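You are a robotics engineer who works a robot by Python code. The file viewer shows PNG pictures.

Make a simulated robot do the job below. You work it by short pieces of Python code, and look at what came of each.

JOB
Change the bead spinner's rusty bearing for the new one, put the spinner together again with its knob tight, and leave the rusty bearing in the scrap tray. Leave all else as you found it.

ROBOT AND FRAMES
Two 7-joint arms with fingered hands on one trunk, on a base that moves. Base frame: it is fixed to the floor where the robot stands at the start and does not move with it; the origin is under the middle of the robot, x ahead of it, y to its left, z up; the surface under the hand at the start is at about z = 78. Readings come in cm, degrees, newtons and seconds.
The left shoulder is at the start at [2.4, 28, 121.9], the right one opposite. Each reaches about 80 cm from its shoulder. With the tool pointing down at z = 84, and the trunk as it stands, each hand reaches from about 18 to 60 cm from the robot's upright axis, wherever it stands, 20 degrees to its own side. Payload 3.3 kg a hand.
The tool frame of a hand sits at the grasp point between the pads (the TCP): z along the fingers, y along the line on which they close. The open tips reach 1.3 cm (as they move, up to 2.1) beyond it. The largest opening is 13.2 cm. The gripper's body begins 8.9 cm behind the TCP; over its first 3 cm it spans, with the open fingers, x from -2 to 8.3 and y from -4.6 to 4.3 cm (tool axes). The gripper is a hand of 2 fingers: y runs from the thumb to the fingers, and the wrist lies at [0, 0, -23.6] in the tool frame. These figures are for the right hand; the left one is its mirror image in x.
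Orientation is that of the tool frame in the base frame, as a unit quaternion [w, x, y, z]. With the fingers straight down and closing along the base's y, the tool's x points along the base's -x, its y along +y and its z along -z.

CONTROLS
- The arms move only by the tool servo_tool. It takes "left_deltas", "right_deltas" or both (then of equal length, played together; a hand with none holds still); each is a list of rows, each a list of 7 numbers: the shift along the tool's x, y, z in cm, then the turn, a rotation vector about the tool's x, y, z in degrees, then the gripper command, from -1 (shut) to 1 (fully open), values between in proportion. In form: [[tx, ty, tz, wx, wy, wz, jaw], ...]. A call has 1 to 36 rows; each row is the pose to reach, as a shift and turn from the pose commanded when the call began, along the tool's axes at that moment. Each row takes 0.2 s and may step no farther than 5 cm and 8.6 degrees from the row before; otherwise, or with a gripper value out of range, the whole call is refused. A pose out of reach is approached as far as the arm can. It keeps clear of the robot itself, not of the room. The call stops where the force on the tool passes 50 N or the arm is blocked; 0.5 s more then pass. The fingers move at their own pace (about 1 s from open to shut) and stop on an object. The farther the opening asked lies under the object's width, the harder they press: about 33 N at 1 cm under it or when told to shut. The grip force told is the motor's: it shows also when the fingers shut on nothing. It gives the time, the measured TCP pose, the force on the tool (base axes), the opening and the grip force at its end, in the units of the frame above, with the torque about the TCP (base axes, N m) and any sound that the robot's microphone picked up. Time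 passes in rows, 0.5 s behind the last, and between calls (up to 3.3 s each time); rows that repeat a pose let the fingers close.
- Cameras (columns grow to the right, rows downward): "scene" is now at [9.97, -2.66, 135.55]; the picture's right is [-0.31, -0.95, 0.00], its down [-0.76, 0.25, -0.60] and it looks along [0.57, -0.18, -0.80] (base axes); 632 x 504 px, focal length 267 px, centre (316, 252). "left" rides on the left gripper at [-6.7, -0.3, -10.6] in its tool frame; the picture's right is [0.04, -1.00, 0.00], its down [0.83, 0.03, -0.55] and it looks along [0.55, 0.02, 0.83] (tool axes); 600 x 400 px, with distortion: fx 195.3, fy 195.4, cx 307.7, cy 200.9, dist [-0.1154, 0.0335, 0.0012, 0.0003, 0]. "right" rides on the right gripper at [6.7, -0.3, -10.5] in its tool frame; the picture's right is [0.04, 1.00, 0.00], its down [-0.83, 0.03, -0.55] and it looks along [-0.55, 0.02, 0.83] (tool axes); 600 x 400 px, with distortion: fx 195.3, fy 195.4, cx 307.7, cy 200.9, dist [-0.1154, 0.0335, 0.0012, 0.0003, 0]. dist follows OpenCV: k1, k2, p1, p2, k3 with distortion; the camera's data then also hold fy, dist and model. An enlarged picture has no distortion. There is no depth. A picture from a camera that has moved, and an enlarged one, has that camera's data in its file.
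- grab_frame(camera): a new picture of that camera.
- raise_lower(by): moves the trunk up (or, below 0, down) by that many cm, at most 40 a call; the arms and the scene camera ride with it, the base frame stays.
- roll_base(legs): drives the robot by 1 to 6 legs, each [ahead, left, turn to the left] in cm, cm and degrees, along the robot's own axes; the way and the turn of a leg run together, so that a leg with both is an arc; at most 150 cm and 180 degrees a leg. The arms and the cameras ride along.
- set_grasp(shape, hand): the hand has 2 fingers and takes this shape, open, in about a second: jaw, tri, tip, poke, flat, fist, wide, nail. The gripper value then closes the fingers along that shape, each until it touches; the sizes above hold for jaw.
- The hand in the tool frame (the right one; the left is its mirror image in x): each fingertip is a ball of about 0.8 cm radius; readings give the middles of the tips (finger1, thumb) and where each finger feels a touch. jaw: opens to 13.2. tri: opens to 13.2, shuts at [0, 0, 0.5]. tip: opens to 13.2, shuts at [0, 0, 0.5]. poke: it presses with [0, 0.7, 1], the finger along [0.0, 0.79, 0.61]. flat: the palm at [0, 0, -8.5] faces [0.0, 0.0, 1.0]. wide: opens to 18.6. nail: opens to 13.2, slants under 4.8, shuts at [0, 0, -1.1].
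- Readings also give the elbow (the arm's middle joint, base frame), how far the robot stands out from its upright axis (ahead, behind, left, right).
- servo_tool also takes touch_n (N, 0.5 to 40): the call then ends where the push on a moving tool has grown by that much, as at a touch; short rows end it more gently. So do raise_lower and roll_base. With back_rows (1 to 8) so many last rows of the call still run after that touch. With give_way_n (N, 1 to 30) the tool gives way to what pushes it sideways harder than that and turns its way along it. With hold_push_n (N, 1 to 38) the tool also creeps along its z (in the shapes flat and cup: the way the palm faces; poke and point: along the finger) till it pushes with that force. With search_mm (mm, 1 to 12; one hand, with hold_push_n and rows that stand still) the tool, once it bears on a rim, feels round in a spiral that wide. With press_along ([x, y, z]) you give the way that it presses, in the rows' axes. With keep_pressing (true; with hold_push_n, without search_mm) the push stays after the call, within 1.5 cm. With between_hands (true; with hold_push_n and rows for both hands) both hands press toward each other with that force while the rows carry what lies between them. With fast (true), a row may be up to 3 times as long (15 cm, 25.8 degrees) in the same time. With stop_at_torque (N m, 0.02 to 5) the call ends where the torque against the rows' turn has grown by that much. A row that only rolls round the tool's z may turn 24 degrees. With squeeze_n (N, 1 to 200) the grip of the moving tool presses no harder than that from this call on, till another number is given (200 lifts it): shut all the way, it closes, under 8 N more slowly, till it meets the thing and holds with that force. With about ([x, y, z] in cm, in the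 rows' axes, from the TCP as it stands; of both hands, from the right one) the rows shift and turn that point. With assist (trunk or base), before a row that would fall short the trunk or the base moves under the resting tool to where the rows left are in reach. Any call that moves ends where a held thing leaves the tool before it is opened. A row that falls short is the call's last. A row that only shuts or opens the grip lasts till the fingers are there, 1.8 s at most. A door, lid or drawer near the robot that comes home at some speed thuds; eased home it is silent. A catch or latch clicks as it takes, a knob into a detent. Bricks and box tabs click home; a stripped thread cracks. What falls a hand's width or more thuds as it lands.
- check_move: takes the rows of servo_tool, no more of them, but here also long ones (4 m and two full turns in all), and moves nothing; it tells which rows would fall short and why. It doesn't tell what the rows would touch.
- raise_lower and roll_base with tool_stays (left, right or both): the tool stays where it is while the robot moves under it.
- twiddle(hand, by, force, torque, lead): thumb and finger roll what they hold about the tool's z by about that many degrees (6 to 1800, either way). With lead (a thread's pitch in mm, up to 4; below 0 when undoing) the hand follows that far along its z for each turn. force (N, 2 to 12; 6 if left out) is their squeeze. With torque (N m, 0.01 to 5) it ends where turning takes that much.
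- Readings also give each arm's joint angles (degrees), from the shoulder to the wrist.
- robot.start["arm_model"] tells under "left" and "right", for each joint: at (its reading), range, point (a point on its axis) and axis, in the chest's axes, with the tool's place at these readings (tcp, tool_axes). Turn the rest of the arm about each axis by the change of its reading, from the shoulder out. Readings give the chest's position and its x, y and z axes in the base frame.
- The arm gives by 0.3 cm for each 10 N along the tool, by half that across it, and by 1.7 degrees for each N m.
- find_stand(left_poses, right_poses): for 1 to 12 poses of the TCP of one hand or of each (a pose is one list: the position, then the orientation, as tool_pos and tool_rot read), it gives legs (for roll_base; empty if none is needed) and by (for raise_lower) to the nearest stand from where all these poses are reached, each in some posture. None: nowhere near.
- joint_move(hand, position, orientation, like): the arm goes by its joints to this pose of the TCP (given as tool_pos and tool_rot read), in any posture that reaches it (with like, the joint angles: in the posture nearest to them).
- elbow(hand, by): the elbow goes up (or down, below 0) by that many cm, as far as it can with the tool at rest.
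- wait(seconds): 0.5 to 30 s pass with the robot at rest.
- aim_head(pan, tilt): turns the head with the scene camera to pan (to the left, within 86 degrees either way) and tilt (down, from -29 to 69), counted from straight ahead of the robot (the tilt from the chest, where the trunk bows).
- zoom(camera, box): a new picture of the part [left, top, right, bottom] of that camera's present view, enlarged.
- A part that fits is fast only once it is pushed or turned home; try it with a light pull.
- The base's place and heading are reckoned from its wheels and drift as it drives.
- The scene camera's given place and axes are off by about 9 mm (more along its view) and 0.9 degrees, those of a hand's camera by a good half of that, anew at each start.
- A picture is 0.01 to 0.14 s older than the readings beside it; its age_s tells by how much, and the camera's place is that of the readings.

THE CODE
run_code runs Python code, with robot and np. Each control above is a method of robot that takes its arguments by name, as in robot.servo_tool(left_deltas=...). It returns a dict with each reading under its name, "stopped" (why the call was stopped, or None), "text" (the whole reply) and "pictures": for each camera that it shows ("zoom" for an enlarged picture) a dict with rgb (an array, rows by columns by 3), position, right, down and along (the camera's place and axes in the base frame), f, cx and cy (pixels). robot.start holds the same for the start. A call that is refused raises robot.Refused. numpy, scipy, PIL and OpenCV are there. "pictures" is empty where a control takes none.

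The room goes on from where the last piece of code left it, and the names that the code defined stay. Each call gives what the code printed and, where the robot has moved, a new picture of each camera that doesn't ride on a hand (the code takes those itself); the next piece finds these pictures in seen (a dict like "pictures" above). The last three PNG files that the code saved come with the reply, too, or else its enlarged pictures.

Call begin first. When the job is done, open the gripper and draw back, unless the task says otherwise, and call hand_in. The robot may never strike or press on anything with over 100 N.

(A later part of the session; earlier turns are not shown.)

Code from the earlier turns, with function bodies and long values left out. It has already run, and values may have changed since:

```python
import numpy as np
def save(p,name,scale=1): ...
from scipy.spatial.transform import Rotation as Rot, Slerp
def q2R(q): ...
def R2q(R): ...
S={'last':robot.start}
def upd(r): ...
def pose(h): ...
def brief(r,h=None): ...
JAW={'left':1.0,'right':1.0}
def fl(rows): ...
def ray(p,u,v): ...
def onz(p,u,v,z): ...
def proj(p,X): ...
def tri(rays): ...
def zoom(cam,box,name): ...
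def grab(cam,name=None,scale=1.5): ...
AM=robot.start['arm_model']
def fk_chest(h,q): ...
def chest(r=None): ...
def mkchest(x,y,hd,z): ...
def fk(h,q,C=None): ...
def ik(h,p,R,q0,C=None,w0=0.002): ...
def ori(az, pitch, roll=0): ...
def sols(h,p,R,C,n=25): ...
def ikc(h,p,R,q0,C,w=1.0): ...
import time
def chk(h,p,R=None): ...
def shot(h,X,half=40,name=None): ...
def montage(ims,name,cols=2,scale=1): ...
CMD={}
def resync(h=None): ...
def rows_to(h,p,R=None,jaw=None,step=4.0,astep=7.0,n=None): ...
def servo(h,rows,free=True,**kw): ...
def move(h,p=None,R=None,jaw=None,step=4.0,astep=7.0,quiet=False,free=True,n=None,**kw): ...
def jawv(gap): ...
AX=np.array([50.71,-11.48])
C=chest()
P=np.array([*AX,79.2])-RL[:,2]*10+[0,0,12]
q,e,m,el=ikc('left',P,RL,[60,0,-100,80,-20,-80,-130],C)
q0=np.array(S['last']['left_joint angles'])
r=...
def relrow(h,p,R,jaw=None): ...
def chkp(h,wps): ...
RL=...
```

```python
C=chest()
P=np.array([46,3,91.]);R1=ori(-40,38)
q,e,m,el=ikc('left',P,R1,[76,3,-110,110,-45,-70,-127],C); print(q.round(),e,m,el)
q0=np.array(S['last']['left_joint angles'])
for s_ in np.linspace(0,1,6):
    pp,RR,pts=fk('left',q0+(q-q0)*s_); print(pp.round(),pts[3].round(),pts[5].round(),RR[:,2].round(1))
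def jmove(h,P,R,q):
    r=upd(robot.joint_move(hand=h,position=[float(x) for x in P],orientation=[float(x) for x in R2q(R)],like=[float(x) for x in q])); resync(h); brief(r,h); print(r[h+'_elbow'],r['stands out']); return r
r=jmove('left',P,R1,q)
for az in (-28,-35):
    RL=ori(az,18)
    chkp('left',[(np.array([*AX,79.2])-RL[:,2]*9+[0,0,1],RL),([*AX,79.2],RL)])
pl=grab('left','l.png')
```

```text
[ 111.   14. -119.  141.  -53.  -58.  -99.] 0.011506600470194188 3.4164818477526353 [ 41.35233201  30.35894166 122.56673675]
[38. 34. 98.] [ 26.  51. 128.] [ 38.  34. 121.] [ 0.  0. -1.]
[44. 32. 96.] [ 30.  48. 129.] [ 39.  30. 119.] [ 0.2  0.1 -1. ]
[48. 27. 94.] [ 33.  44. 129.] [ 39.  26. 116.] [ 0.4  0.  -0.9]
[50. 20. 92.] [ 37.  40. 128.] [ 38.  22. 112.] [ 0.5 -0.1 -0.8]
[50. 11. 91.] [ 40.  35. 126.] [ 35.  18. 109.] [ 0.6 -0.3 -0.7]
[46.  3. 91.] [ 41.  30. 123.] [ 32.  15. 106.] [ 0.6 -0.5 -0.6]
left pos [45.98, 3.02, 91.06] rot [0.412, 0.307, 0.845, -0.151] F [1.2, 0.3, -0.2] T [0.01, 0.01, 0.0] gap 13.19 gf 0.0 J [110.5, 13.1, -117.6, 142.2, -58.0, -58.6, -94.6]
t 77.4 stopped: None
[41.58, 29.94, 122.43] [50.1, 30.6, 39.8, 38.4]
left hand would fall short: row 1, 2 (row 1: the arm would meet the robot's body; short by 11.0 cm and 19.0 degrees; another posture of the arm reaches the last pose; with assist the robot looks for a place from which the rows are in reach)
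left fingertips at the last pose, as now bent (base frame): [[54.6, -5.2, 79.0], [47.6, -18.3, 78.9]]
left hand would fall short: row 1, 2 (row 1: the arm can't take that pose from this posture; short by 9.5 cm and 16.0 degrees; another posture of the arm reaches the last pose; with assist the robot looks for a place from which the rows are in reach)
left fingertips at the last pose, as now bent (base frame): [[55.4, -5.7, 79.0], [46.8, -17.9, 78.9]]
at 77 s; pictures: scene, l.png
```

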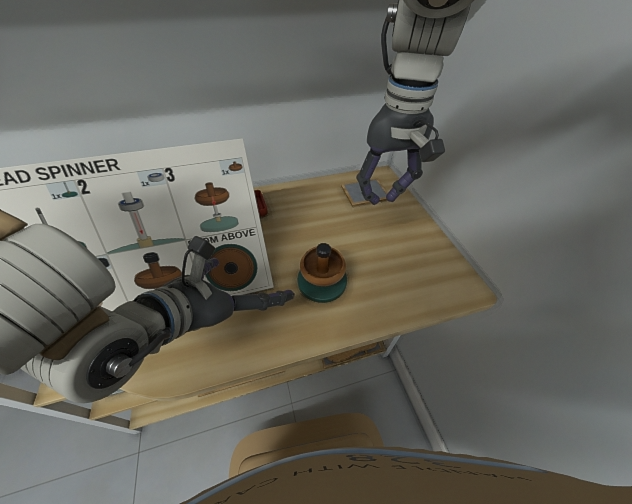

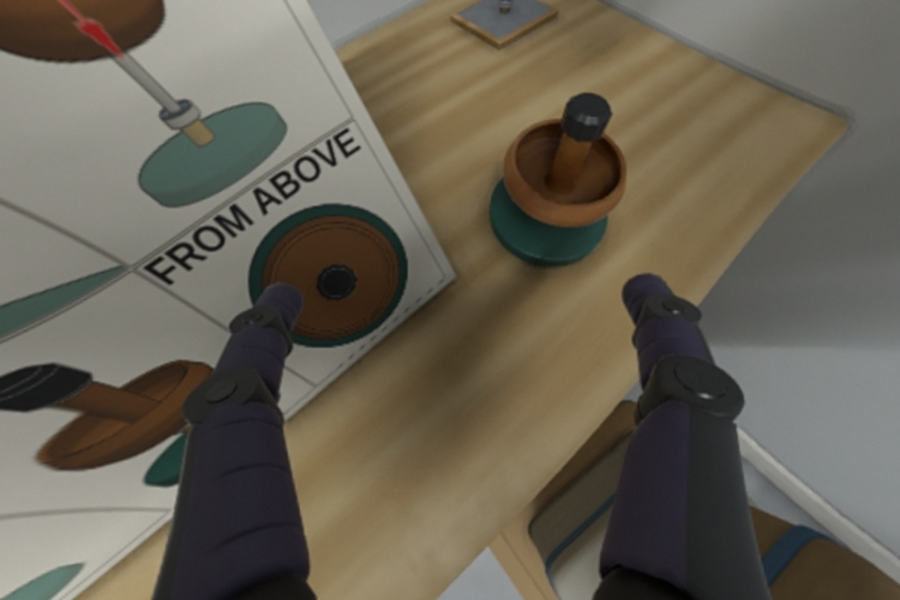

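```python
r=upd(robot.elbow(hand='left',by=-20)); resync('left'); brief(r,'left'); print(r['left_elbow'])
for az in (-28,-35,-42):
    RL=ori(az,18)
    chkp('left',[(np.array([*AX,79.2])-RL[:,2]*9+[0,0,1],RL),([*AX,79.2],RL)])
```

```text
left pos [45.86, 3.05, 91.16] rot [0.41, 0.308, 0.845, -0.151] F [0.5, -0.2, -0.1] T [-0.06, 0.01, -0.04] gap 13.19 gf 0.1 J [93.3, 17.5, -97.4, 142.7, -84.0, -57.1, -91.2]
t 78.4 stopped: None
[42.52, 31.67, 114.73]
left hand would fall short: row 1, 2 (row 1: the arm would meet the robot's body; short by 10.9 cm and 19.0 degrees; another posture of the arm reaches the last pose; with assist the robot looks for a place from which the rows are in reach)
left fingertips at the last pose, as now bent (base frame): [[54.8, -5.2, 78.9], [47.8, -18.4, 78.9]]
left hand would fall short: row 1, 2 (row 1: joint 5 at its end (1 is at the shoulder); short by 9.5 cm and 16.0 degrees; another posture of the arm reaches the last pose; with assist the robot looks for a place from which the rows are in reach)
left fingertips at the last pose, as now bent (base frame): [[55.6, -5.7, 78.9], [47.0, -17.9, 78.9]]
left hand would fall short: row 1, 2 (row 1: the arm would meet the robot's body; short by 0.9 cm and 1.0 degrees; another posture of the arm reaches the last pose; with assist the robot looks for a place from which the rows are in reach)
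left fingertips at the last pose, as now bent (base frame): [[56.2, -6.3, 78.9], [46.3, -17.4, 78.9]]
at 78 s; pictures: scene
```

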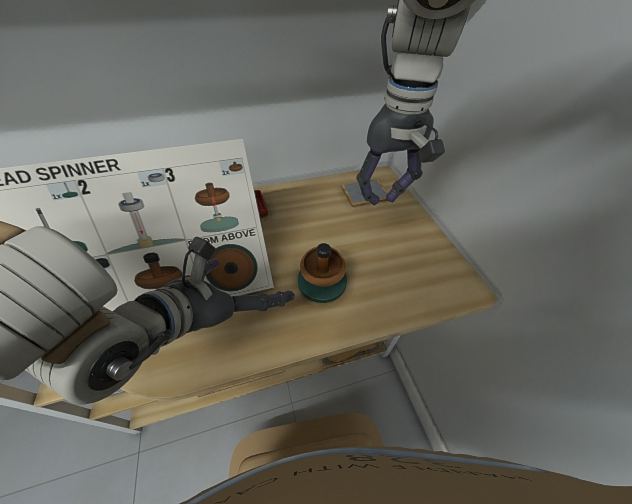

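```python
for az in (-25,-30,-35):
    RL=ori(az,18)
    chkp('left',[([47,-8,93],ori(-35,40)),([49,-10.5,86],ori(az,30)),([50,-11,81.5],ori(az,20)),([*AX,79.2],RL)])
```

```text
left hand would fall short: row 2, 3, 4 (row 2: the arm would meet the robot's body; short by 4.0 cm and 7.0 degrees; another posture of the arm reaches the last pose; with assist the robot looks for a place from which the rows are in reach)
left fingertips at the last pose, as now bent (base frame): [[54.5, -5.0, 78.9], [48.2, -18.5, 78.9]]
left hand would fall short: row 3 (row 3: the arm would meet the robot's body; short by 1.9 cm and 4.0 degrees; another posture of the arm reaches the last pose; with assist the robot looks for a place from which the rows are in reach)
left fingertips at the last pose, as now bent (base frame): [[55.0, -5.3, 78.9], [47.6, -18.3, 78.9]]
left hand would fall short: row 3, 4 (row 3: the arm would meet the robot's body; short by 1.1 cm and 3.0 degrees; another posture of the arm reaches the last pose; with assist the robot looks for a place from which the rows are in reach)
left fingertips at the last pose, as now bent (base frame): [[55.6, -5.7, 78.9], [47.0, -17.9, 78.9]]
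at 78 s; pictures: scene
```

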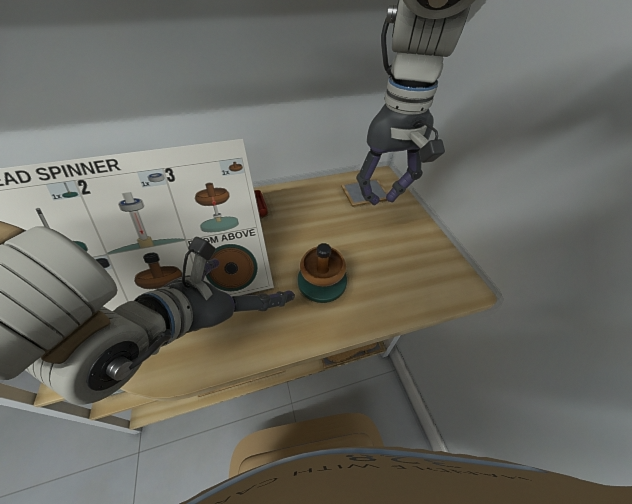

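```python
def mkchest(x,y,hd,z):
    Rz=Rot.from_euler('z',hd,degrees=True).as_matrix()
    return np.array([x,y,z])+Rz@np.array([0.95,0,0]), Rz@Rot.from_euler('y',2.5,degrees=True).as_matrix()
for st in [(8.6,0,-4.3,114.7),(3,0,-4.3,114.7),(3,-4,-4.3,114.7),(3,-4,-4.3,110),(4,-3,-8,111),(6,-5,-4.3,111),(6,-6,0,111),(2,-6,0,111)]:
    C=mkchest(*st); print(st)
    for h,P_,R_,q0 in [('left',[*AX,79.2],ori(-32,18),[70,0,-110,80,-30,-80,-130]),('left',np.array([*AX,80.2])-8*ori(-32,18)[:,2],ori(-32,18),[70,0,-110,80,-30,-80,-130]),('right',[*AX,89],ori(0,90),[120,20,-115,90,-65,25,70]),('right',[*AX,100],ori(0,90),[120,20,-115,90,-65,25,70]),('right',[48,-25,81],ori(0,90),[120,20,-115,90,-65,25,70])]:
        q,e,m,el=ikc(h,np.array(P_),R_,q0,C); print('   ',h,q.round(),round(e,1),round(m),el.round())
```

```text
(8.6, 0, -4.3, 114.7)
    left [  78.  -14. -146.   89.   29.  -76. -159.] 0.1 1 [ 39.  17. 106.]
    left [  76.  -11. -125.  109.  -55.  -97.  -99.] 0.0 12 [ 39.  18. 105.]
    right [ 117.   -3. -123.   77.  -61.   31.   77.] 0.0 20 [ 36. -26. 125.]
    right [ 133.   -6. -127.   74.  -62.   50.   75.] 0.0 17 [ 32. -24. 132.]
    right [ 107.   22. -123.   94.  -61.   12.   67.] 0.0 23 [ 36. -39. 120.]
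(3, 0, -4.3, 114.7)
    left [  77.   -9. -141.   80.   24.  -64. -160.] 0.0 6 [ 34.  19. 105.]
    left [  91.  -17. -140.  104.  -35.  -84.  -97.] 0.0 6 [ 34.  15. 112.]
    right [ 111.  -14. -132.   49.  -64.   44.   62.] 0.0 9 [ 31. -21. 122.]
    right [ 126.  -18. -144.   48.  -58.   66.   64.] 0.1 3 [ 28. -19. 128.]
    right [ 104.   14. -124.   73.  -62.   20.   56.] 0.0 22 [ 31. -35. 119.]
(3, -4, -4.3, 114.7)
    left [  78.   -5. -146.   87.   36.  -65. -167.] 0.1 1 [ 35.  18. 105.]
    left [  89.  -15. -139.  108.  -63.  -89.  -71.] 0.0 8 [ 34.  12. 111.]
    right [ 111.  -22. -140.   43.  -57.   52.   69.] 0.1 1 [ 30. -21. 121.]
    right [ 127.  -22. -146.   46.  -50.   69.   75.] 0.3 0 [ 27. -21. 128.]
    right [ 104.    8. -124.   71.  -62.   21.   60.] 0.0 22 [ 32. -36. 119.]
(3, -4, -4.3, 110)
    left [  88.   -4. -144.   97.   27.  -69. -159.] 0.0 3 [ 36.  18. 106.]
    left [  92.   -5. -127.  118.  -57.  -89.  -89.] 0.0 18 [ 36.  17. 108.]
    right [ 118.  -22. -143.   45.  -54.   60.   71.] 0.1 1 [ 29. -21. 119.]
    right [ 132.  -22. -146.   45.  -51.   74.   72.] 1.0 1 [ 26. -21. 125.]
    right [ 111.    8. -126.   75.  -63.   26.   62.] 0.0 21 [ 31. -36. 118.]
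(4, -3, -8, 111)
    left [  94.  -12. -146.  100.   -7.  -76. -118.] 0.1 1 [ 37.  13. 110.]
    left [  84.    1. -122.  119.  -54.  -95. -101.] 0.0 20 [ 38.  19. 105.]
    right [ 120.  -22. -144.   52.  -43.   58.   80.] 0.4 1 [ 28. -22. 121.]
    right [ 133.  -22. -146.   49.  -41.   72.   80.] 0.9 0 [ 26. -21. 126.]
    right [ 109.    5. -125.   71.  -63.   26.   59.] 0.0 21 [ 31. -35. 118.]
(6, -5, -4.3, 111)
    left [  96.  -19. -146.  102.  -25.  -78.  -98.] 0.3 1 [ 37.  10. 111.]
    left [  83.    0. -123.  122.  -56.  -97.  -99.] 0.0 18 [ 39.  18. 105.]
    right [ 119.  -18. -130.   56.  -62.   47.   72.] 0.0 5 [ 32. -24. 122.]
    right [ 135.  -22. -143.   53.  -48.   71.   79.] 0.1 1 [ 28. -22. 127.]
    right [ 111.   11. -124.   86.  -61.   21.   70.] 0.0 23 [ 34. -38. 119.]
(6, -6, 0, 111)
    left [  85.   -5. -146.   99.   40.  -69. -171.] 0.2 1 [ 37.  18. 105.]
    left [  89.   -7. -128.  120.  -61.  -93.  -87.] 0.0 16 [ 37.  16. 107.]
    right [ 120.  -12. -126.   64.  -63.   43.   77.] 0.0 11 [ 34. -26. 123.]
    right [ 135.  -17. -138.   57.  -58.   66.   75.] 0.0 6 [ 30. -23. 128.]
    right [ 113.   16. -124.   92.  -61.   18.   75.] 0.0 23 [ 36. -40. 120.]
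(2, -6, 0, 111)
    left [  85.   -3. -143.   92.   30.  -61. -164.] 0.0 4 [ 33.  19. 105.]
    left [ 103.  -21. -145.  114.  -49.  -82.  -72.] 0.1 2 [ 31.  10. 114.]
    right [ 116.  -20. -141.   44.  -58.   57.   71.] 0.1 3 [ 30. -22. 120.]
    right [ 130.  -21. -146.   45.  -54.   72.   73.] 0.8 1 [ 27. -22. 126.]
    right [ 110.   11. -125.   77.  -63.   24.   66.] 0.0 21 [ 33. -37. 118.]
at 78 s; pictures: none, as the robot has not moved
```

```python
ps=grab('scene'); print('board corner',onz(ps,273,289,78.1).round(1),'knob',onz(ps,324,246,89.65).round(1))
pl=grab('left'); print('board corner',onz(pl,456/1.5,278/1.5,78.1).round(1),'knob',onz(pl,588/1.5,103/1.5,89.65).round(1))
for az in (-40,-45,-50):
    RL=ori(az,22); a=RL[:,2]; H=np.array([*AX,79.2]); hz=np.array([a[0],a[1],0]);hz/=np.linalg.norm(hz)
    print(az)
    chkp('left',[(H-hz*9+[0,0,10],ori(az,35)),(H-hz*7+[0,0,4],ori(az,25)),(H-hz*3+[0,0,1],RL),(H,RL)])
    q,e,m,el=ikc('left',H,RL,[80,0,-110,100,-60,-70,-100],chest()); print(q.round(),e,m,el.round())
```

```text
board corner [52.2 -0.9 78.1] knob [ 51.9 -12.3  89.6]
board corner [51.1 -0.5 78.1] knob [ 50.7 -12.4  89.6]
-40
left hand would fall short: row 2, 3, 4 (row 2: the arm would meet the robot's body; short by 0.8 cm and 1.0 degrees; another posture of the arm reaches the last pose; with assist the robot looks for a place from which the rows are in reach)
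left fingertips at the last pose, as now bent (base frame): [[56.0, -6.1, 78.9], [46.5, -17.6, 78.9]]
[  82.   -9. -145.   94.   29.  -65. -164.] 0.04683263185054695 1.6229814500901227 [ 40.  20. 107.]
-45
left hand would fall short: row 2, 3 (row 2: joint 3, 7 at its end (1 is at the shoulder); short by 1.7 cm and 3.0 degrees; another posture of the arm reaches the last pose; with assist the robot looks for a place from which the rows are in reach)
left fingertips at the last pose, as now bent (base frame): [[56.5, -6.6, 78.9], [46.0, -17.2, 78.9]]
[  82.   -6. -146.   94.   34.  -58. -170.] 0.06672413829188222 0.5000000000000284 [ 41.  21. 107.]
-50
left hand would fall short: row 2, 3 (row 2: joint 3, 7 at its end (1 is at the shoulder); short by 2.2 cm and 4.0 degrees; another posture of the arm reaches the last pose; with assist the robot looks for a place from which the rows are in reach)
left fingertips at the last pose, as now bent (base frame): [[56.9, -7.1, 78.9], [45.5, -16.7, 78.8]]
[  83.   -3. -146.   94.   35.  -51. -171.] 0.28852629052076134 0.5000000000000284 [ 41.  22. 107.]
at 78 s; pictures: scene
```

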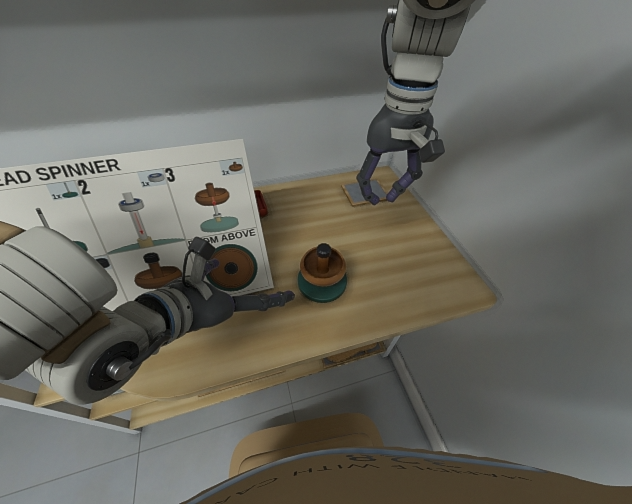

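```python
def family(h,p,R,C=None,n=60,seed=0):
    rng=np.random.default_rng(seed); rg=np.array(AM[h]['range']); out=[]
    for i in range(n):
        q0=rg[:,0]+(rg[:,1]-rg[:,0])*rng.uniform(0.1,0.9,7)
        q,e=ik(h,np.array(p,float),R,q0,C,w0=0.004)
        if e<0.1:
            el=fk(h,q,C)[2][3]
            if all(np.abs(q-o[1]).max()>12 for o in out): out.append((np.min(np.minimum(q-rg[:,0],rg[:,1]-q)),q,el))
    out.sort(key=lambda t:t[2][2]); return out
for az in (-30,-45):
    RL=ori(az,22); H=np.array([*AX,79.2])
    for back in (0,8):
        print(az,back)
        for m,q,el in family('left',H-RL[:,2]*back,RL): print('   ',round(m),q.round(),el.round())
```

```text
-30 0
    16 [ 10.  -7. -63.  89.  39. -31.  87.] [18. 21. 86.]
    22 [ 24.  -1. -81.  88.  49. -40. 103.] [24. 23. 88.]
    1 [ -7. -22. -39.  91.  21. -23.  64.] [10. 16. 88.]
    23 [ 33.   0. -93.  87.  53. -47. 114.] [28. 24. 90.]
    23 [  44.    0. -107.   86.   56.  -55.  127.] [32. 24. 92.]
    9 [  82.  -14. -137.   92.   -6.  -76. -133.] [ 39.  17. 107.]
    5 [  84.  -18. -137.   91.  -21.  -75. -116.] [ 39.  15. 108.]
    1 [  86.  -22. -138.   90.  -33.  -74. -102.] [ 38.  13. 109.]
-30 8
    20 [ -2.  -3. -66. 109.  50. -33.  70.] [12. 24. 86.]
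    17 [ 14.   2. -85. 107.  67. -40.  79.] [19. 26. 86.]
    12 [-14. -11. -52. 110.  34. -28.  61.] [ 6. 21. 87.]
    7 [ 25.   3. -97. 106.  77. -46.  85.] [24. 26. 87.]
    1 [-26. -22. -40. 111.  19. -26.  51.] [ 2. 16. 90.]
    1 [  63.   -8. -108.  105.  -83.  -99.  -92.] [ 37.  19. 100.]
    16 [  72.   -7. -118.  109.  -54.  -95. -108.] [ 39.  20. 104.]
    15 [  78.   -8. -125.  111.  -31.  -94. -121.] [ 40.  19. 106.]
-45 0
    18 [  5.  -5. -42.  95.   2. -33.  88.] [16. 23. 86.]
    29 [ 18.   6. -61.  95.  13. -34. 105.] [23. 28. 87.]
    1 [ -6. -22. -21.  95. -11. -34.  66.] [11. 16. 88.]
    34 [ 33.  11. -82.  95.  23. -38. 122.] [29. 30. 90.]
    35 [ 43.  12. -95.  94.  28. -40. 133.] [32. 30. 92.]
    1 [  81.   -5. -146.   93.   35.  -58. -171.] [ 41.  21. 107.]
-45 8
    25 [ -7.   2. -40. 116.   2. -40.  85.] [11. 27. 85.]
    28 [  6.  13. -57. 116.  16. -41.  95.] [17. 32. 86.]
    1 [-21. -22. -17. 116. -22. -42.  67.] [ 5. 17. 89.]
    28 [ 26.  21. -83. 116.  34. -44. 109.] [26. 35. 89.]
    29 [  44.   21. -105.  115.   47.  -48.  120.] [32. 34. 93.]
at 78 s; pictures: none, as the robot has not moved
```

```python
OFF=np.array([-1.0,0.8,0])  # odometry shift of the room since the start
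def dbox(P,lo,hi): return np.linalg.norm(np.maximum(0,np.maximum(np.array(lo)-P,P-np.array(hi))),axis=1)
def obst(P):
    Q=P-OFF; d={}
    d['table']=dbox(Q,[35,-47,75],[91,66,78.1])
    a=np.array([52.5,0,78.1]); u=np.array([17.5,0,25.3]); L=np.linalg.norm(u); u/=L; n=np.array([-u[2],0,u[0]])
    B=np.c_[(Q-a)@u,Q[:,1],(Q-a)@n]; d['board']=np.minimum(dbox(B,[0,-1.4,-0.6],[L,42.5,0]),dbox(Q,[68,-1.4,78],[72,42.5,98]))
    r=np.hypot(P[:,0]-AX[0],P[:,1]-AX[1]); cyl=lambda R,z0,z1: np.hypot(np.maximum(0,r-R),np.maximum(0,np.maximum(z0-P[:,2],P[:,2]-z1)))
    d['spinner']=np.minimum(np.minimum(cyl(5.5,78,79.6),cyl(4.8,81.5,85.3)),cyl(1.45,78,89.7))
    d['wall']=Q[:,1]+49; d['back']=91-Q[:,0]; d['shelf']=dbox(Q,[69,-48,126],[92,70,200])
    return d
def handpts(h,gap=13.2):
    s=1 if h=='right' else -1; g=gap/2+0.8; k1=max(g+0.2,min(g+1.5,5.5)) if gap<8 else g; k2=min(max(4.3,g+2.3),6.2)
    P=[[0,g,0.5,0.85],[0,-g,0.5,0.85],[0,k1,-1.3,1.15],[0,-k1,-1.3,1.15],[0,k2,-4,1.4],[0,-k2,-4,1.4],[0,3,-8.5,1.6],[0,-3,-8.5,1.6],[0,2.3,-11,2.3],[0,-2.3,-11,2.3],[s*7.4,-0.3,-11.5,2.2],[s*4,0,-13,1.5],[0,0,-15,4],[0,0,-19,4.5]]
    return np.array(P,float)
def bodypts(h,q,C=None,gap=13.2):
    p,R,pts=fk(h,q,C); H=handpts(h,gap); P=[p+H[:,:3]@R.T]; r=[H[:,3]]
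    P.append(np.array([pts[5],pts[4],(pts[4]+pts[3])/2,pts[3],(pts[3]+pts[1])/2])); r.append(np.array([6,6,5.5,7.2,6]))
    return np.vstack(P),np.concatenate(r)
def clear(h,qs,C=None,gap=13.2):
    out={}
    for q in qs:
        P,r=bodypts(h,q,C,gap)
        for k,d in obst(P).items():
            i=np.argmin(d-r); v=(d-r)[i]
            if k not in out or v<out[k][0]: out[k]=(round(float(v),1),int(i))
    return out
q0=np.array(S['last']['left_joint angles'])
for P_,R_ in [([40,8,92],ori(-35,22)),([38,14,94],ori(-35,22)),([36,20,94],ori(-40,22)),([40,0,88],ori(-38,22))]:
    q,e,m,el=ikc('left',np.array(P_,float),R_,[30,15,-85,116,40,-45,110],chest(),w=0.3)
    print(P_,q.round(),round(e,2),round(m),el.round(),clear('left',[q0+(q-q0)*s_ for s_ in np.linspace(0,1,21)]))
    print([fk('left',q0+(q-q0)*s_)[0].round().tolist() for s_ in np.linspace(0,1,6)])
```

```text
[40, 8, 92] [-33.  11. -26. 143.   0. -30.  83.] 3.94 1 [-1. 34. 90.] {'table': (3.5, 0), 'board': (7.1, 0), 'spinner': (9.0, 1), 'wall': (33.1, 0), 'back': (38.5, 0), 'shelf': (20.8, 17)}
[[46.0, 3.0, 91.0], [31.0, -6.0, 88.0], [24.0, -12.0, 95.0], [27.0, -12.0, 101.0], [36.0, -6.0, 100.0], [41.0, 7.0, 90.0]]
[38, 14, 94] [-41.  39. -13. 143.   0.  -6. 108.] 6.21 1 [ 1. 47. 96.] {'table': (2.7, 0), 'board': (7.1, 0), 'spinner': (9.0, 1), 'wall': (37.5, 0), 'back': (38.5, 0), 'shelf': (20.8, 17)}
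[[46.0, 3.0, 91.0], [33.0, -3.0, 87.0], [27.0, -8.0, 92.0], [30.0, -6.0, 96.0], [36.0, 1.0, 95.0], [39.0, 14.0, 90.0]]
[36, 20, 94] [  75.   98. -146.  143.   32.   11.  128.] 5.14 1 [ 13.  57. 113.] {'table': (-1.1, 3), 'board': (6.6, 0), 'spinner': (9.0, 1), 'wall': (44.5, 1), 'back': (38.5, 0), 'shelf': (20.8, 17)}
[[46.0, 3.0, 91.0], [40.0, 10.0, 82.0], [32.0, 12.0, 79.0], [30.0, 11.0, 82.0], [33.0, 14.0, 86.0], [37.0, 22.0, 92.0]]
[40, 0, 88] [-10.  11. -62. 140.  45. -46.  60.] 0.0 4 [ 8. 32. 86.] {'table': (3.5, 0), 'board': (7.1, 0), 'spinner': (9.0, 1), 'wall': (30.9, 0), 'back': (38.5, 0), 'shelf': (20.8, 17)}
[[46.0, 3.0, 91.0], [32.0, -6.0, 88.0], [24.0, -13.0, 94.0], [27.0, -14.0, 101.0], [36.0, -10.0, 99.0], [40.0, -0.0, 88.0]]
at 78 s; pictures: none, as the robot has not moved
```

```python
def selfclear(h,q,C=None):
    c,Rc=C or chest(); P,r=bodypts(h,q,C); P=P[:-2]; r=r[:-2]; Q=(P-c)@Rc
    d=np.minimum(np.minimum(dbox(Q,[-12,-20,-22],[14,20,8]),dbox(Q,[-10,-10,-80],[10,10,0])),dbox(Q,[-10,-10,0],[14,10,30]))
    return np.min(d-r)
def pathscore(h,qs,n=10):
    L=[a+(b-a)*s_ for a,b in zip(qs[:-1],qs[1:]) for s_ in np.linspace(0,1,n)][1:-1]
    c=clear(h,L); return min(min(v[0] for v in c.values()),min(selfclear(h,q) for q in L)+1)
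RL=ori(-38,22); H=np.array([*AX,79.2]); PRE=H-RL[:,2]*8.5+[0,0,3]
qg,e,m,el=ikc('left',PRE,RL,[20,15,-75,116,35,-42,100],chest(),w=0.1); print(PRE,qg.round(),e,m,el,clear('left',[qg]),selfclear('left',qg),selfclear('left',q0))
rng=np.random.default_rng(1); best=(-99,None); rg=np.array(AM['left']['range'])
t0=time.time(); cen=np.array([55,45,-75,115,-20,-30,10.]); sd=np.array([25,20,25,15,30,30,50.])
while time.time()-t0<25:
    v=np.clip((cen if best[1] is None else best[1])+sd*rng.normal(size=7)*rng.choice([1,0.4,0.15]),rg[:,0]+8,rg[:,1]-8)
    sc=pathscore('left',[q0,v,qg])
    if sc>best[0]: best=(sc,v)
v=best[1]; print(best[0],v.round())
for a,b in ((q0,v),(v,qg)):
    L=[a+(b-a)*s_ for s_ in np.linspace(0,1,21)]
    print(clear('left',L),min(selfclear('left',q) for q in L)); print([fk('left',q)[0].round().tolist() for q in L[::4]])
```

```text
[44.49963779 -6.62793327 85.38415604] [ 11.   8. -74. 120.  49. -47.  78.] 0.00016968211807601556 24.15299269589319 [18.64801857 28.97264879 85.84024988] {'table': (6.2, 1), 'board': (4.9, 0), 'spinner': (4.8, 1), 'wall': (34.6, 1), 'back': (39.7, 0), 'shelf': (39.8, 10)} -5.285969897327281 0.7957844881593807
4.891245725915393 [162. 131.  38.  96. -42. 107.  -1.]
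{'table': (11.9, 0), 'board': (6.7, 0), 'spinner': (9.0, 1), 'wall': (44.5, 1), 'back': (33.4, 0), 'shelf': (13.3, 1)} 0.7957844881593807
[[46.0, 3.0, 91.0], [55.0, 8.0, 110.0], [47.0, 17.0, 135.0], [21.0, 29.0, 148.0], [-6.0, 33.0, 133.0], [-7.0, 27.0, 107.0]]
{'table': (6.2, 1), 'board': (3.1, 0), 'spinner': (1.2, 1), 'wall': (34.6, 1), 'back': (23.1, 1), 'shelf': (2.7, 1)} -5.285969897327281
[[-7.0, 27.0, 107.0], [-9.0, 32.0, 135.0], [14.0, 31.0, 155.0], [47.0, 24.0, 150.0], [64.0, 10.0, 117.0], [44.0, -7.0, 85.0]]
at 78 s; pictures: none, as the robot has not moved
```

```python
for az in (-35,-45,-55):
  for pt in (30,36):
    RL=ori(az,pt); a=RL[:,2]; hz=np.array([a[0],a[1],0]);hz/=np.linalg.norm(hz); H=np.array([*AX,80.8])-hz*4.1
    print(az,pt)
    r=robot.check_move(left_deltas=fl([relrow('left',p_,RL) for p_ in (H-hz*4+[0,0,5],H-hz*3+[0,0,1],H+[0,0,0.8],H-[0,0,0.5])])); print('  ',r['text'].split('\n')[0][:150])
    q,e,m,el=ikc('left',H,RL,[90,0,-120,110,-50,-60,-100],chest(),w=0.2); print('  ',q.round(),round(e,2),round(m),el.round(),clear('left',[q],gap=4.5))
```

```text
-35 30
   left hand would fall short: row 1, 2, 3 (row 1: the arm would meet the robot's body; short by 5.4 cm and 4.0 degrees; another posture of the arm reach
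   [  82.   -3. -126.  107.  -13.  -75. -141.] 0.0 20 [ 41.  22. 108.] {'table': (1.6, 1), 'board': (4.6, 2), 'spinner': (0.1, 0), 'wall': (34.8, 3), 'back': (39.7, 0), 'shelf': (25.2, 17)}
-35 36
   left hand would fall short: row 1 (row 1: the arm would meet the robot's body; short by 1.9 cm and 1.0 degrees; another posture of the arm reaches the
   [  75.    2. -109.  106.  -36.  -71. -139.] 0.0 25 [ 41.  24. 105.] {'table': (1.6, 1), 'board': (4.6, 2), 'spinner': (0.1, 1), 'wall': (34.8, 3), 'back': (39.7, 0), 'shelf': (27.3, 17)}
-45 30
   every row is in reach
   [  89.   -0. -139.  109.   15.  -62. -160.] 0.0 8 [ 42.  24. 111.] {'table': (1.6, 1), 'board': (3.5, 4), 'spinner': (0.1, 0), 'wall': (36.0, 3), 'back': (38.6, 2), 'shelf': (22.9, 17)}
-45 36
   every row is in reach
   [  87.    4. -125.  109.  -12.  -58. -149.] 0.0 22 [ 42.  25. 110.] {'table': (1.6, 1), 'board': (3.7, 4), 'spinner': (0.1, 1), 'wall': (36.0, 3), 'back': (38.6, 2), 'shelf': (23.1, 17)}
-55 30
   left hand would fall short: row 2 (row 2: joint 3, 7 at its end (1 is at the shoulder); short by 3.2 cm and 1.0 degrees; another posture of the arm re
   [  91.    4. -144.  108.   25.  -47. -170.] 0.0 2 [ 42.  26. 112.] {'table': (1.6, 1), 'board': (2.3, 4), 'spinner': (0.1, 0), 'wall': (37.1, 1), 'back': (37.4, 2), 'shelf': (22.1, 17)}
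-55 36
   every row is in reach
   [  92.    7. -134.  109.    4.  -45. -161.] 0.0 11 [ 43.  27. 113.] {'table': (1.6, 1), 'board': (2.4, 4), 'spinner': (0.1, 1), 'wall': (37.1, 1), 'back': (37.4, 2), 'shelf': (21.6, 17)}
at 78 s; pictures: scene
```

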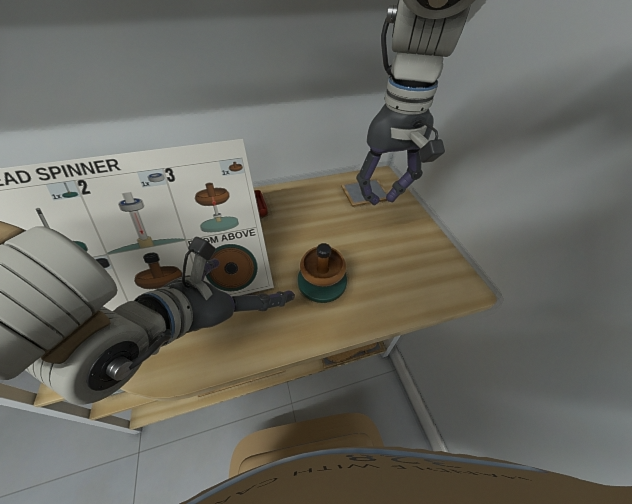

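```python
RL=ori(-45,33); hz=np.array([1,-1,0])/np.sqrt(2); HL=np.array([*AX,80.8])-hz*4.1
r=servo('left',[[0,0,0,0,0,0,jawv(4.0)]]*5)
r=move('left',HL-hz*4+[0,0,5],RL,step=2.5); print(r['left_elbow'],r['left_fingertips'])
r=move('left',HL-hz*4+[0,0,1.5],RL,step=1.5,touch_n=4); print(r['left_elbow'])
pl=grab('left','l.png')
zl=shot('left',[*AX,84],150,'z1.png'); zs=shot('scene',[*AX,83],60,'z2.png')
```

```text
left pos [44.97, -5.71, 85.79] rot [0.442, 0.337, 0.812, -0.181] F [-0.2, 0.6, -0.4] T [0.0, 0.01, 0.0] gap 4.02 gf 0.0 J [85.8, 12.7, -115.6, 126.2, -20.9, -69.6, -149.5]
t 83.4 stopped: None
[42.39, 29.57, 110.09] [[-0.02, 2.81, 0.49], [-0.04, -2.87, 0.56]]
left pos [45.13, -5.77, 82.42] rot [0.442, 0.337, 0.812, -0.181] F [-1.0, 0.2, 0.5] T [0.0, 0.0, 0.02] gap 4.02 gf 0.1 J [90.9, 4.9, -136.0, 121.4, 9.8, -68.6, -159.7]
t 85.8 stopped: None
[42.49, 25.85, 111.75]
Traceback (most recent call last):
  File "code34", line 7, in <module>
    zl=shot('left',[*AX,84],150,'z1.png'); zs=shot('scene',[*AX,83],60,'z2.png')
  File "code17", line 7, in shot
    z=robot.zoom(camera=h,box=[int(round(b)) for b in box])['pictures']['zoom']
      ~~~~~~~~~~^^^^^^^^^^^^^^^^^^^^^^^^^^^^^^^^^^^^^^^^^^^
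Refused: -8 is not a number from 0 to 400
at 86 s; pictures: scene, l.png
```

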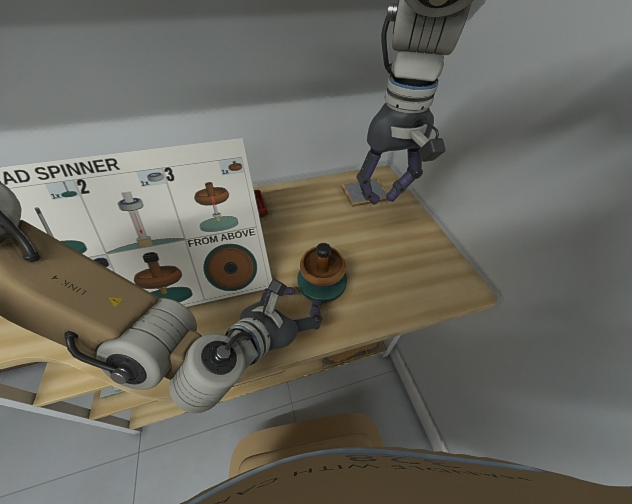

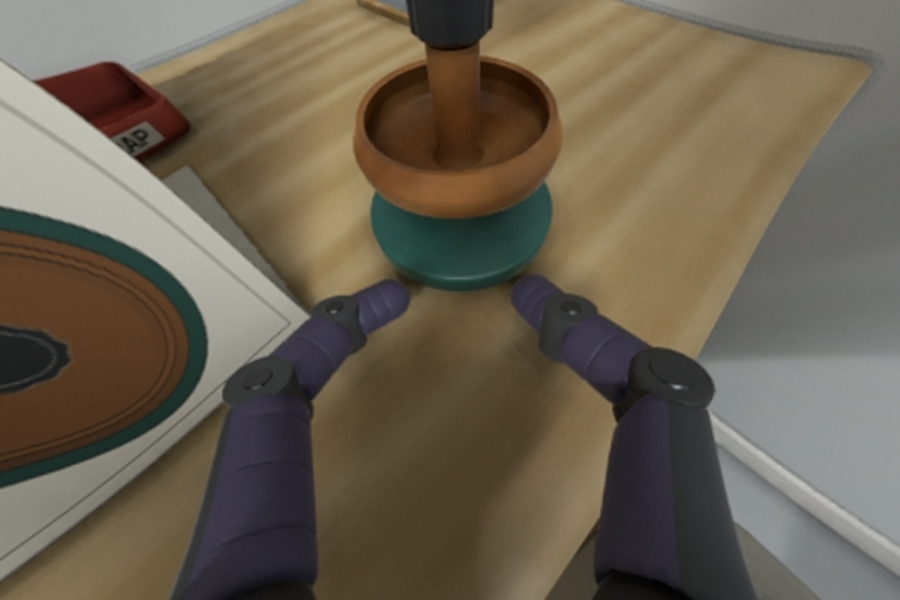

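```python
def shot(h,X,half=40,name=None):
    p=grab(h); c=proj(p,X); Hh,W=p['rgb'].shape[:2]; hv=half*Hh/W
    c=[np.clip(c[0],half+1,W-half-1),np.clip(c[1],hv+1,Hh-hv-1)]
    z=robot.zoom(camera=h,box=[int(round(b)) for b in [c[0]-half,c[1]-hv,c[0]+half,c[1]+hv]])['pictures']['zoom']
    if name: save(z,name)
    z['tool']=pose(h) if h!='scene' else None
    return z
def atr(p,u,v,rr):
    o,d=ray(p,u,v); t=((AX-o[:2])@hz[:2]+rr)/(d[:2]@hz[:2]); return (o+t*d).round(2)
print(pl['position'])
for rr in (3.9,4.1,4.3): print('rim',rr,atr(pl,462/1.5,167/1.5,-rr),atr(pl,462/1.5,62/1.5,rr))
print('knob bottom',atr(pl,452/1.5,48/1.5,-1.35)); print('base top',atr(pl,462/1.5,277/1.5,-5.3),'base bottom',atr(pl,462/1.5,289/1.5,-5.5))
print('bowl low',[atr(pl,462/1.5,218/1.5,-rr) for rr in (4.75,4.4,4)],'stem foot',atr(pl,459/1.5,168/1.5,-1))
zs=shot('scene',[*AX,83],60,'z2.png')
```

```text
[41.24 -2.35 93.77]
rim 3.9 [47.85 -8.83 85.61] [ 53.24 -14.46  85.72]
rim 4.1 [47.71 -8.69 85.78] [ 53.39 -14.6   85.63]
rim 4.3 [47.56 -8.55 85.96] [ 53.53 -14.74  85.53]
knob bottom [ 49.78 -10.5   88.67]
base top [47.04 -7.65 79.1 ] base bottom [46.94 -7.48 77.95]
bowl low [array([47.31, -8.16, 83.55]), array([47.57, -8.4 , 83.13]), array([47.85, -8.68, 82.64])] stem foot [ 50.03 -10.74  82.99]
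at 86 s; pictures: z2.png
```

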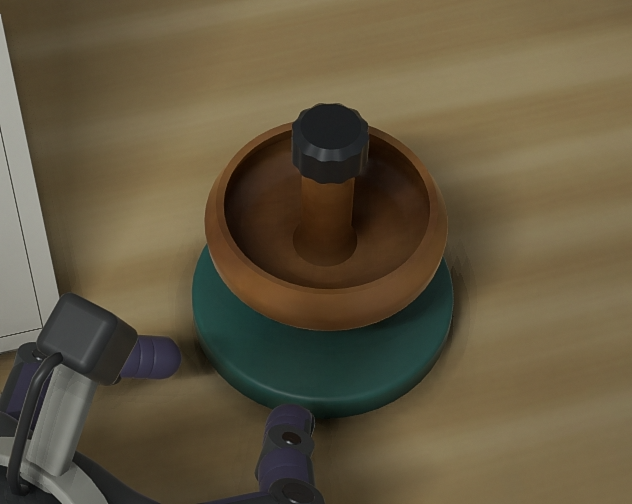

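```python
r=move('left',HL-hz*3+[0,0,0.5],RL,step=1.0,touch_n=4)
r=move('left',HL+[0,0,0.5],RL,step=0.6,touch_n=3)
r=move('left',HL+[0,0,-1.2],RL,step=0.2,touch_n=3); print(r['text'])
pl=grab('left','l.png'); zs=shot('scene',[*AX,83],60,'z2.png')
```

```text
left pos [45.68, -6.38, 81.18] rot [0.442, 0.336, 0.812, -0.18] F [0.9, 0.3, 0.8] T [0.02, 0.06, -0.03] gap 4.02 gf 0.1 J [89.7, 3.4, -136.8, 117.6, 10.6, -66.8, -159.6]
t 86.8 stopped: None
left pos [47.81, -8.42, 81.27] rot [0.442, 0.335, 0.812, -0.184] F [0.2, -0.3, 0.1] T [-0.03, 0.0, -0.02] gap 4.02 gf 0.0 J [87.8, 4.3, -130.2, 111.9, 1.4, -61.7, -156.4]
t 88.5 stopped: None
left pos [47.86, -8.63, 80.62] rot [0.443, 0.335, 0.811, -0.184] F [0.3, -0.2, 0.1] T [0.05, -0.01, 0.04] gap 4.04 gf 0.1 J [87.3, 3.2, -131.7, 110.4, 3.5, -61.4, -157.0]
t 90.2 stopped: stopped in row 6 (left hand): the force on the tool changed by as much as was asked; the commanded pose now lies on the row's line, as far along as the tool got
t: 90.2
left_tool_pos: [47.86, -8.63, 80.62]
left_tool_rot: [0.443, 0.335, 0.811, -0.184]
left_force: [0.3, -0.2, 0.1]
left_torque: [0.05, -0.01, 0.04]
left_finger_gap: 4.04
left_grasp_force: 0.1
left_shape: jaw
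left_fingertips: [[-0.02, 2.81, 0.49], [-0.04, -2.87, 0.56]]
left_touch: [[0.49, 2.73, 1.38], -]
left_joint angles: [87.3, 3.2, -131.7, 110.4, 3.5, -61.4, -157.0]
left_elbow: [41.99, 25.4, 109.88]
right_tool_pos: [51.93, -22.13, 98.97]
right_tool_rot: [-0.001, 0.004, 1.0, 0.001]
right_force: [0.0, -0.5, -0.1]
right_torque: [-0.03, -0.01, -0.02]
right_finger_gap: 1.42
right_grasp_force: 0.0
right_shape: jaw
right_fingertips: [[0.01, 1.39, 0.54], [0.01, -1.56, 0.4]]
right_joint angles: [129.7, 10.6, -123.8, 79.3, -72.0, 40.5, 60.0]
right_elbow: [32.81, -33.1, 130.64]
left joints allow a turn about the tool's z of: [50.0, -270.0]
trunk travel left (down, up): [-42.7, 33.3]
robot x, y, heading: [8.64, 0.13, -4.3]
stands out: [50.1, 30.6, 34.7, 38.4]
chest position: [9.68, 0.09, 114.55]
chest axes: [[0.9958, -0.0796, -0.0451], [0.0797, 0.9968, 0.0004], [0.0449, -0.004, 0.999]]
head pan, tilt: [-9.9, 50.0]
stopped in row 6 (left hand): the force on the tool changed by as much as was asked; the commanded pose now lies on the row's line, as far along as the tool got
at 90 s; pictures: scene, l.png, z2.png
```

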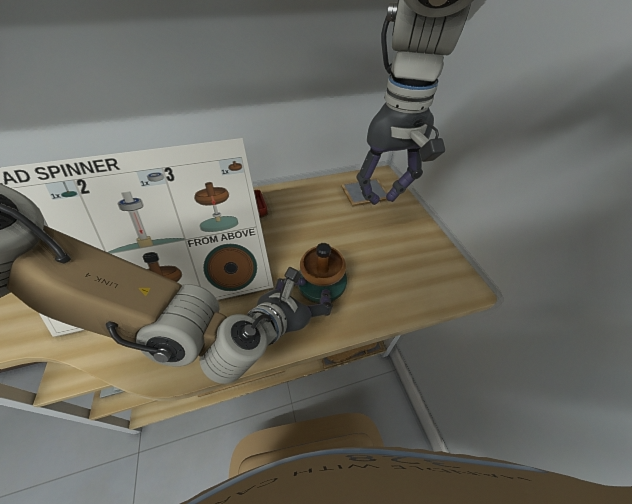

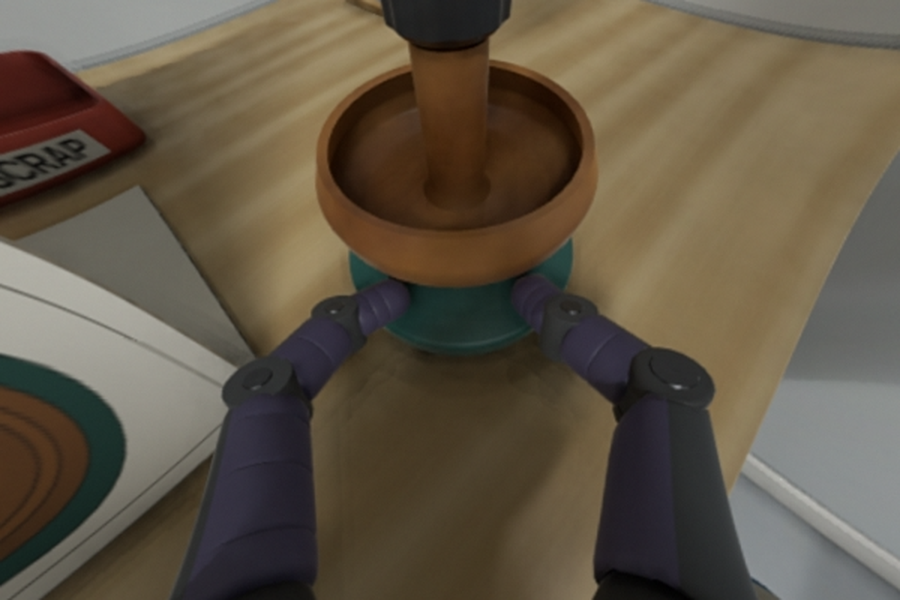

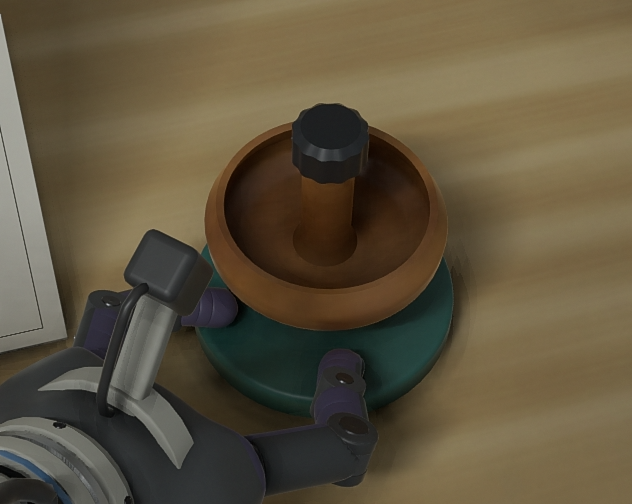

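```python
def press_left(F=15,n=12):
    dn=CMD['left'][1].T@np.array([0,0,-1.])
    r=servo('left',[[0,0,0,0,0,0,JAW['left']]]*n,hold_push_n=F,press_along=[float(x) for x in dn],keep_pressing=True); brief(r,'left'); print(r.get('left_touch'),r['left_fingertips']); return r
r=press_left(15)
r=upd(robot.set_grasp(shape='tip',hand='right')); JAW['right']=1
r=servo('right',[[0,0,0,0,0,0,jawv(4.2)]]*8); print(r['right_fingertips'])
r=move('right',[*AX,97],ori(0,90,45))
r=move('right',[*AX,92],step=2); brief(r,'left')
zr=shot('right',[*AX,89.65],75); zs=shot('scene',[*AX,89],60); montage([zs,zr],'m.png'); print(proj(zr,[*AX,89.65]))
```

```text
left pos [47.88, -8.58, 80.6] rot [0.446, 0.334, 0.81, -0.183] F [-0.7, 0.4, 16.2] T [0.07, -0.23, -0.02] gap 3.98 gf 0.2 J [87.4, 2.7, -132.9, 110.1, 5.5, -61.7, -157.7]
t 92.8 stopped: None
[[0.53, 2.69, 1.45], [0.53, -3.09, 1.44]] [[-0.02, 2.81, 0.49], [-0.01, -2.88, 0.43]]
[[-0.02, 2.9, 0.51], [0.03, -2.98, 0.49]]
right pos [50.66, -11.48, 96.99] rot [-0.002, 0.385, 0.923, -0.001] F [-0.4, 0.6, -0.1] T [0.0, 0.01, 0.0] gap 4.22 gf 0.1 J [125.9, -3.7, -118.4, 73.6, -70.3, 40.6, 116.5]
t 99.8 stopped: None
right pos [50.74, -11.61, 91.96] rot [-0.001, 0.383, 0.924, 0.0] F [0.1, 0.1, 0.2] T [-0.01, 0.02, -0.01] gap 4.22 gf 0.0 J [119.4, -2.4, -118.1, 76.5, -67.6, 33.0, 119.2]
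t 100.8 stopped: None
left pos [47.82, -8.6, 80.61] rot [0.446, 0.335, 0.809, -0.184] F [-1.6, -0.4, 15.3] T [0.04, -0.28, 0.01] gap 3.89 gf 0.1 J [87.5, 2.7, -133.0, 110.3, 5.6, -61.7, -157.7]
t 100.8 stopped: None
[300.55643501 200.12537396]
at 101 s; pictures: scene, m.png
```

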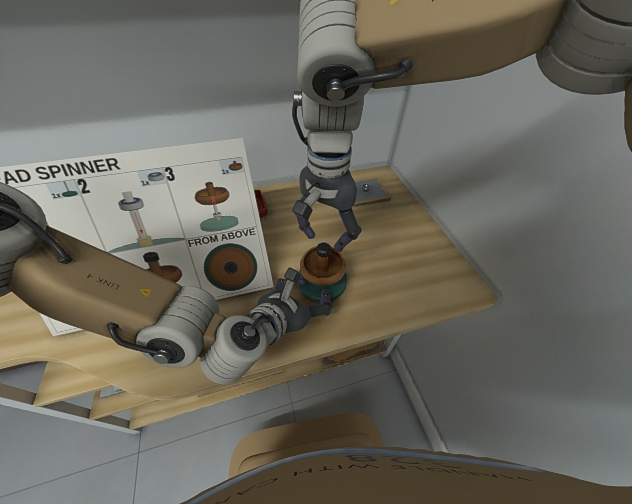

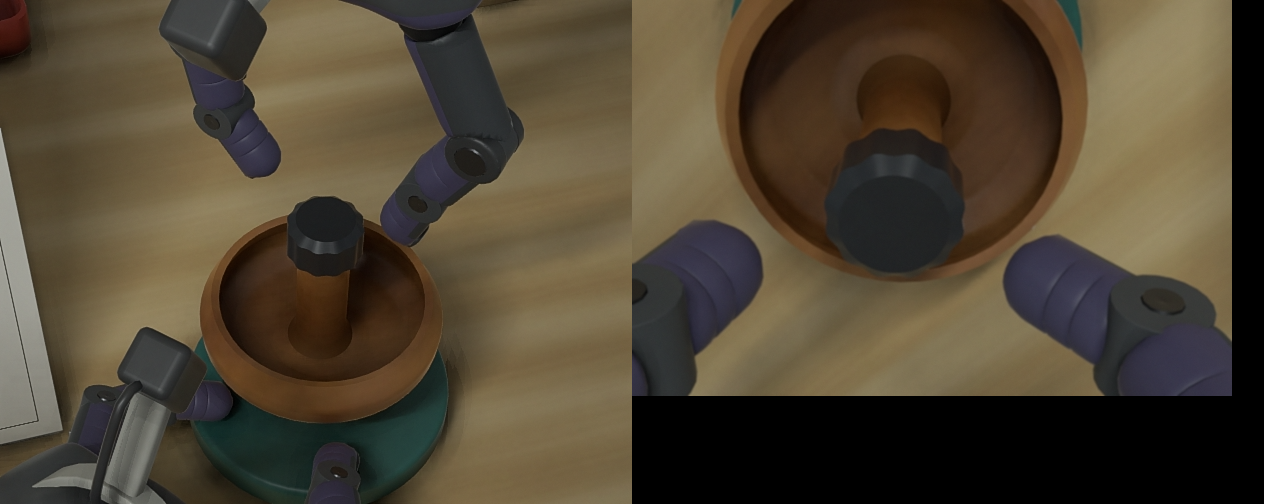

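```python
r=move('right',[*AX,89.3],step=0.7,touch_n=4)
r=servo('right',[[0,0,0,0,0,0,jawv(3.3)]]*3)
r=servo('right',[[0,0,0,0,0,0,-1]]*6,free=False,squeeze_n=25); brief(r,'right'); print(r.get('right_touch'),r['right_fingertips'])
ims=[shot('right',[*AX,89.65],75),shot('scene',[*AX,87],50)]
for i in range(8):
    r=servo('right',[[0,0,0,0,0,-2,-1]]*4,free=False)
    print(i,'T',r['right_torque'],'F',r['right_force'],'gap',r['right_finger_gap'],r['right_grasp_force'],'J7',r['right_joint angles'][6],'L',r['left_torque'],r['left_force'],r['right_fingertips'],r['stopped'])
    if abs(r['right_torque'][2])>0.7: break
ims+=[shot('right',[*AX,89.65],75),shot('scene',[*AX,87],50)]
montage(ims,'m.png')
```

```text
right pos [50.6, -11.43, 89.29] rot [-0.001, 0.383, 0.924, 0.001] F [0.2, -0.7, -0.1] T [0.01, 0.02, 0.0] gap 4.22 gf 0.1 J [115.8, -2.3, -118.4, 77.2, -66.2, 29.2, 120.3]
t 102.3 stopped: None
right pos [50.6, -11.59, 89.21] rot [-0.002, 0.383, 0.924, 0.001] F [-1.3, 1.6, -0.4] T [0.02, -0.02, 0.01] gap 2.2 gf 25.0 J [115.7, -2.1, -118.3, 77.5, -66.1, 28.9, 120.4]
t 105.6 stopped: None
[[-0.07, 1.53, 0.5], [-0.09, -1.3, 0.38]] [[-0.03, 2.06, 0.52], [0.03, -1.77, 0.42]]
0 T [0.02, -0.02, -0.12] F [-1.0, 1.9, 0.1] gap 2.2 25.5 J7 118.8 L [0.09, -0.31, -0.04] [-1.4, -0.2, 15.0] [[-0.03, 2.06, 0.52], [0.03, -1.77, 0.42]] None
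1 T [0.04, -0.02, -0.18] F [-3.1, 2.7, 0.4] gap 2.2 24.8 J7 117.5 L [0.08, -0.26, -0.09] [-1.3, 0.0, 15.1] [[-0.02, 1.87, 0.53], [0.03, -1.77, 0.42]] None
2 T [0.02, -0.02, -0.19] F [-3.5, -0.1, -0.8] gap 2.2 25.2 J7 115.2 L [0.1, -0.29, 0.0] [-1.7, -0.8, 16.0] [[-0.02, 1.87, 0.53], [0.03, -1.77, 0.42]] None
3 T [0.04, -0.01, -0.16] F [-3.9, 0.3, 0.0] gap 2.2 25.0 J7 114.7 L [0.06, -0.24, -0.11] [-2.0, -1.2, 14.8] [[-0.02, 1.87, 0.53], [0.03, -1.77, 0.42]] None
4 T [-0.01, 0.01, -0.19] F [-2.1, -1.6, 0.2] gap 2.2 25.0 J7 112.6 L [0.08, -0.28, -0.01] [-2.5, 0.1, 15.1] [[-0.02, 1.87, 0.53], [0.03, -1.77, 0.42]] None
5 T [0.06, 0.0, -0.16] F [-2.4, 2.8, 0.9] gap 2.2 24.7 J7 110.8 L [0.13, -0.31, 0.0] [-0.9, -1.3, 14.3] [[-0.02, 1.87, 0.53], [0.03, -1.77, 0.42]] None
6 T [0.07, -0.03, -0.18] F [-1.1, 2.7, -0.1] gap 2.18 24.8 J7 109.3 L [0.07, -0.24, -0.07] [-0.7, -1.5, 14.2] [[-0.02, 1.87, 0.53], [0.03, -1.77, 0.42]] None
7 T [0.05, 0.02, -0.12] F [-2.5, 3.1, 0.1] gap 2.18 24.9 J7 107.3 L [0.08, -0.31, -0.07] [-2.6, -0.8, 15.5] [[-0.02, 1.87, 0.53], [0.03, -1.77, 0.42]] None
at 114 s; pictures: scene, m.png
```

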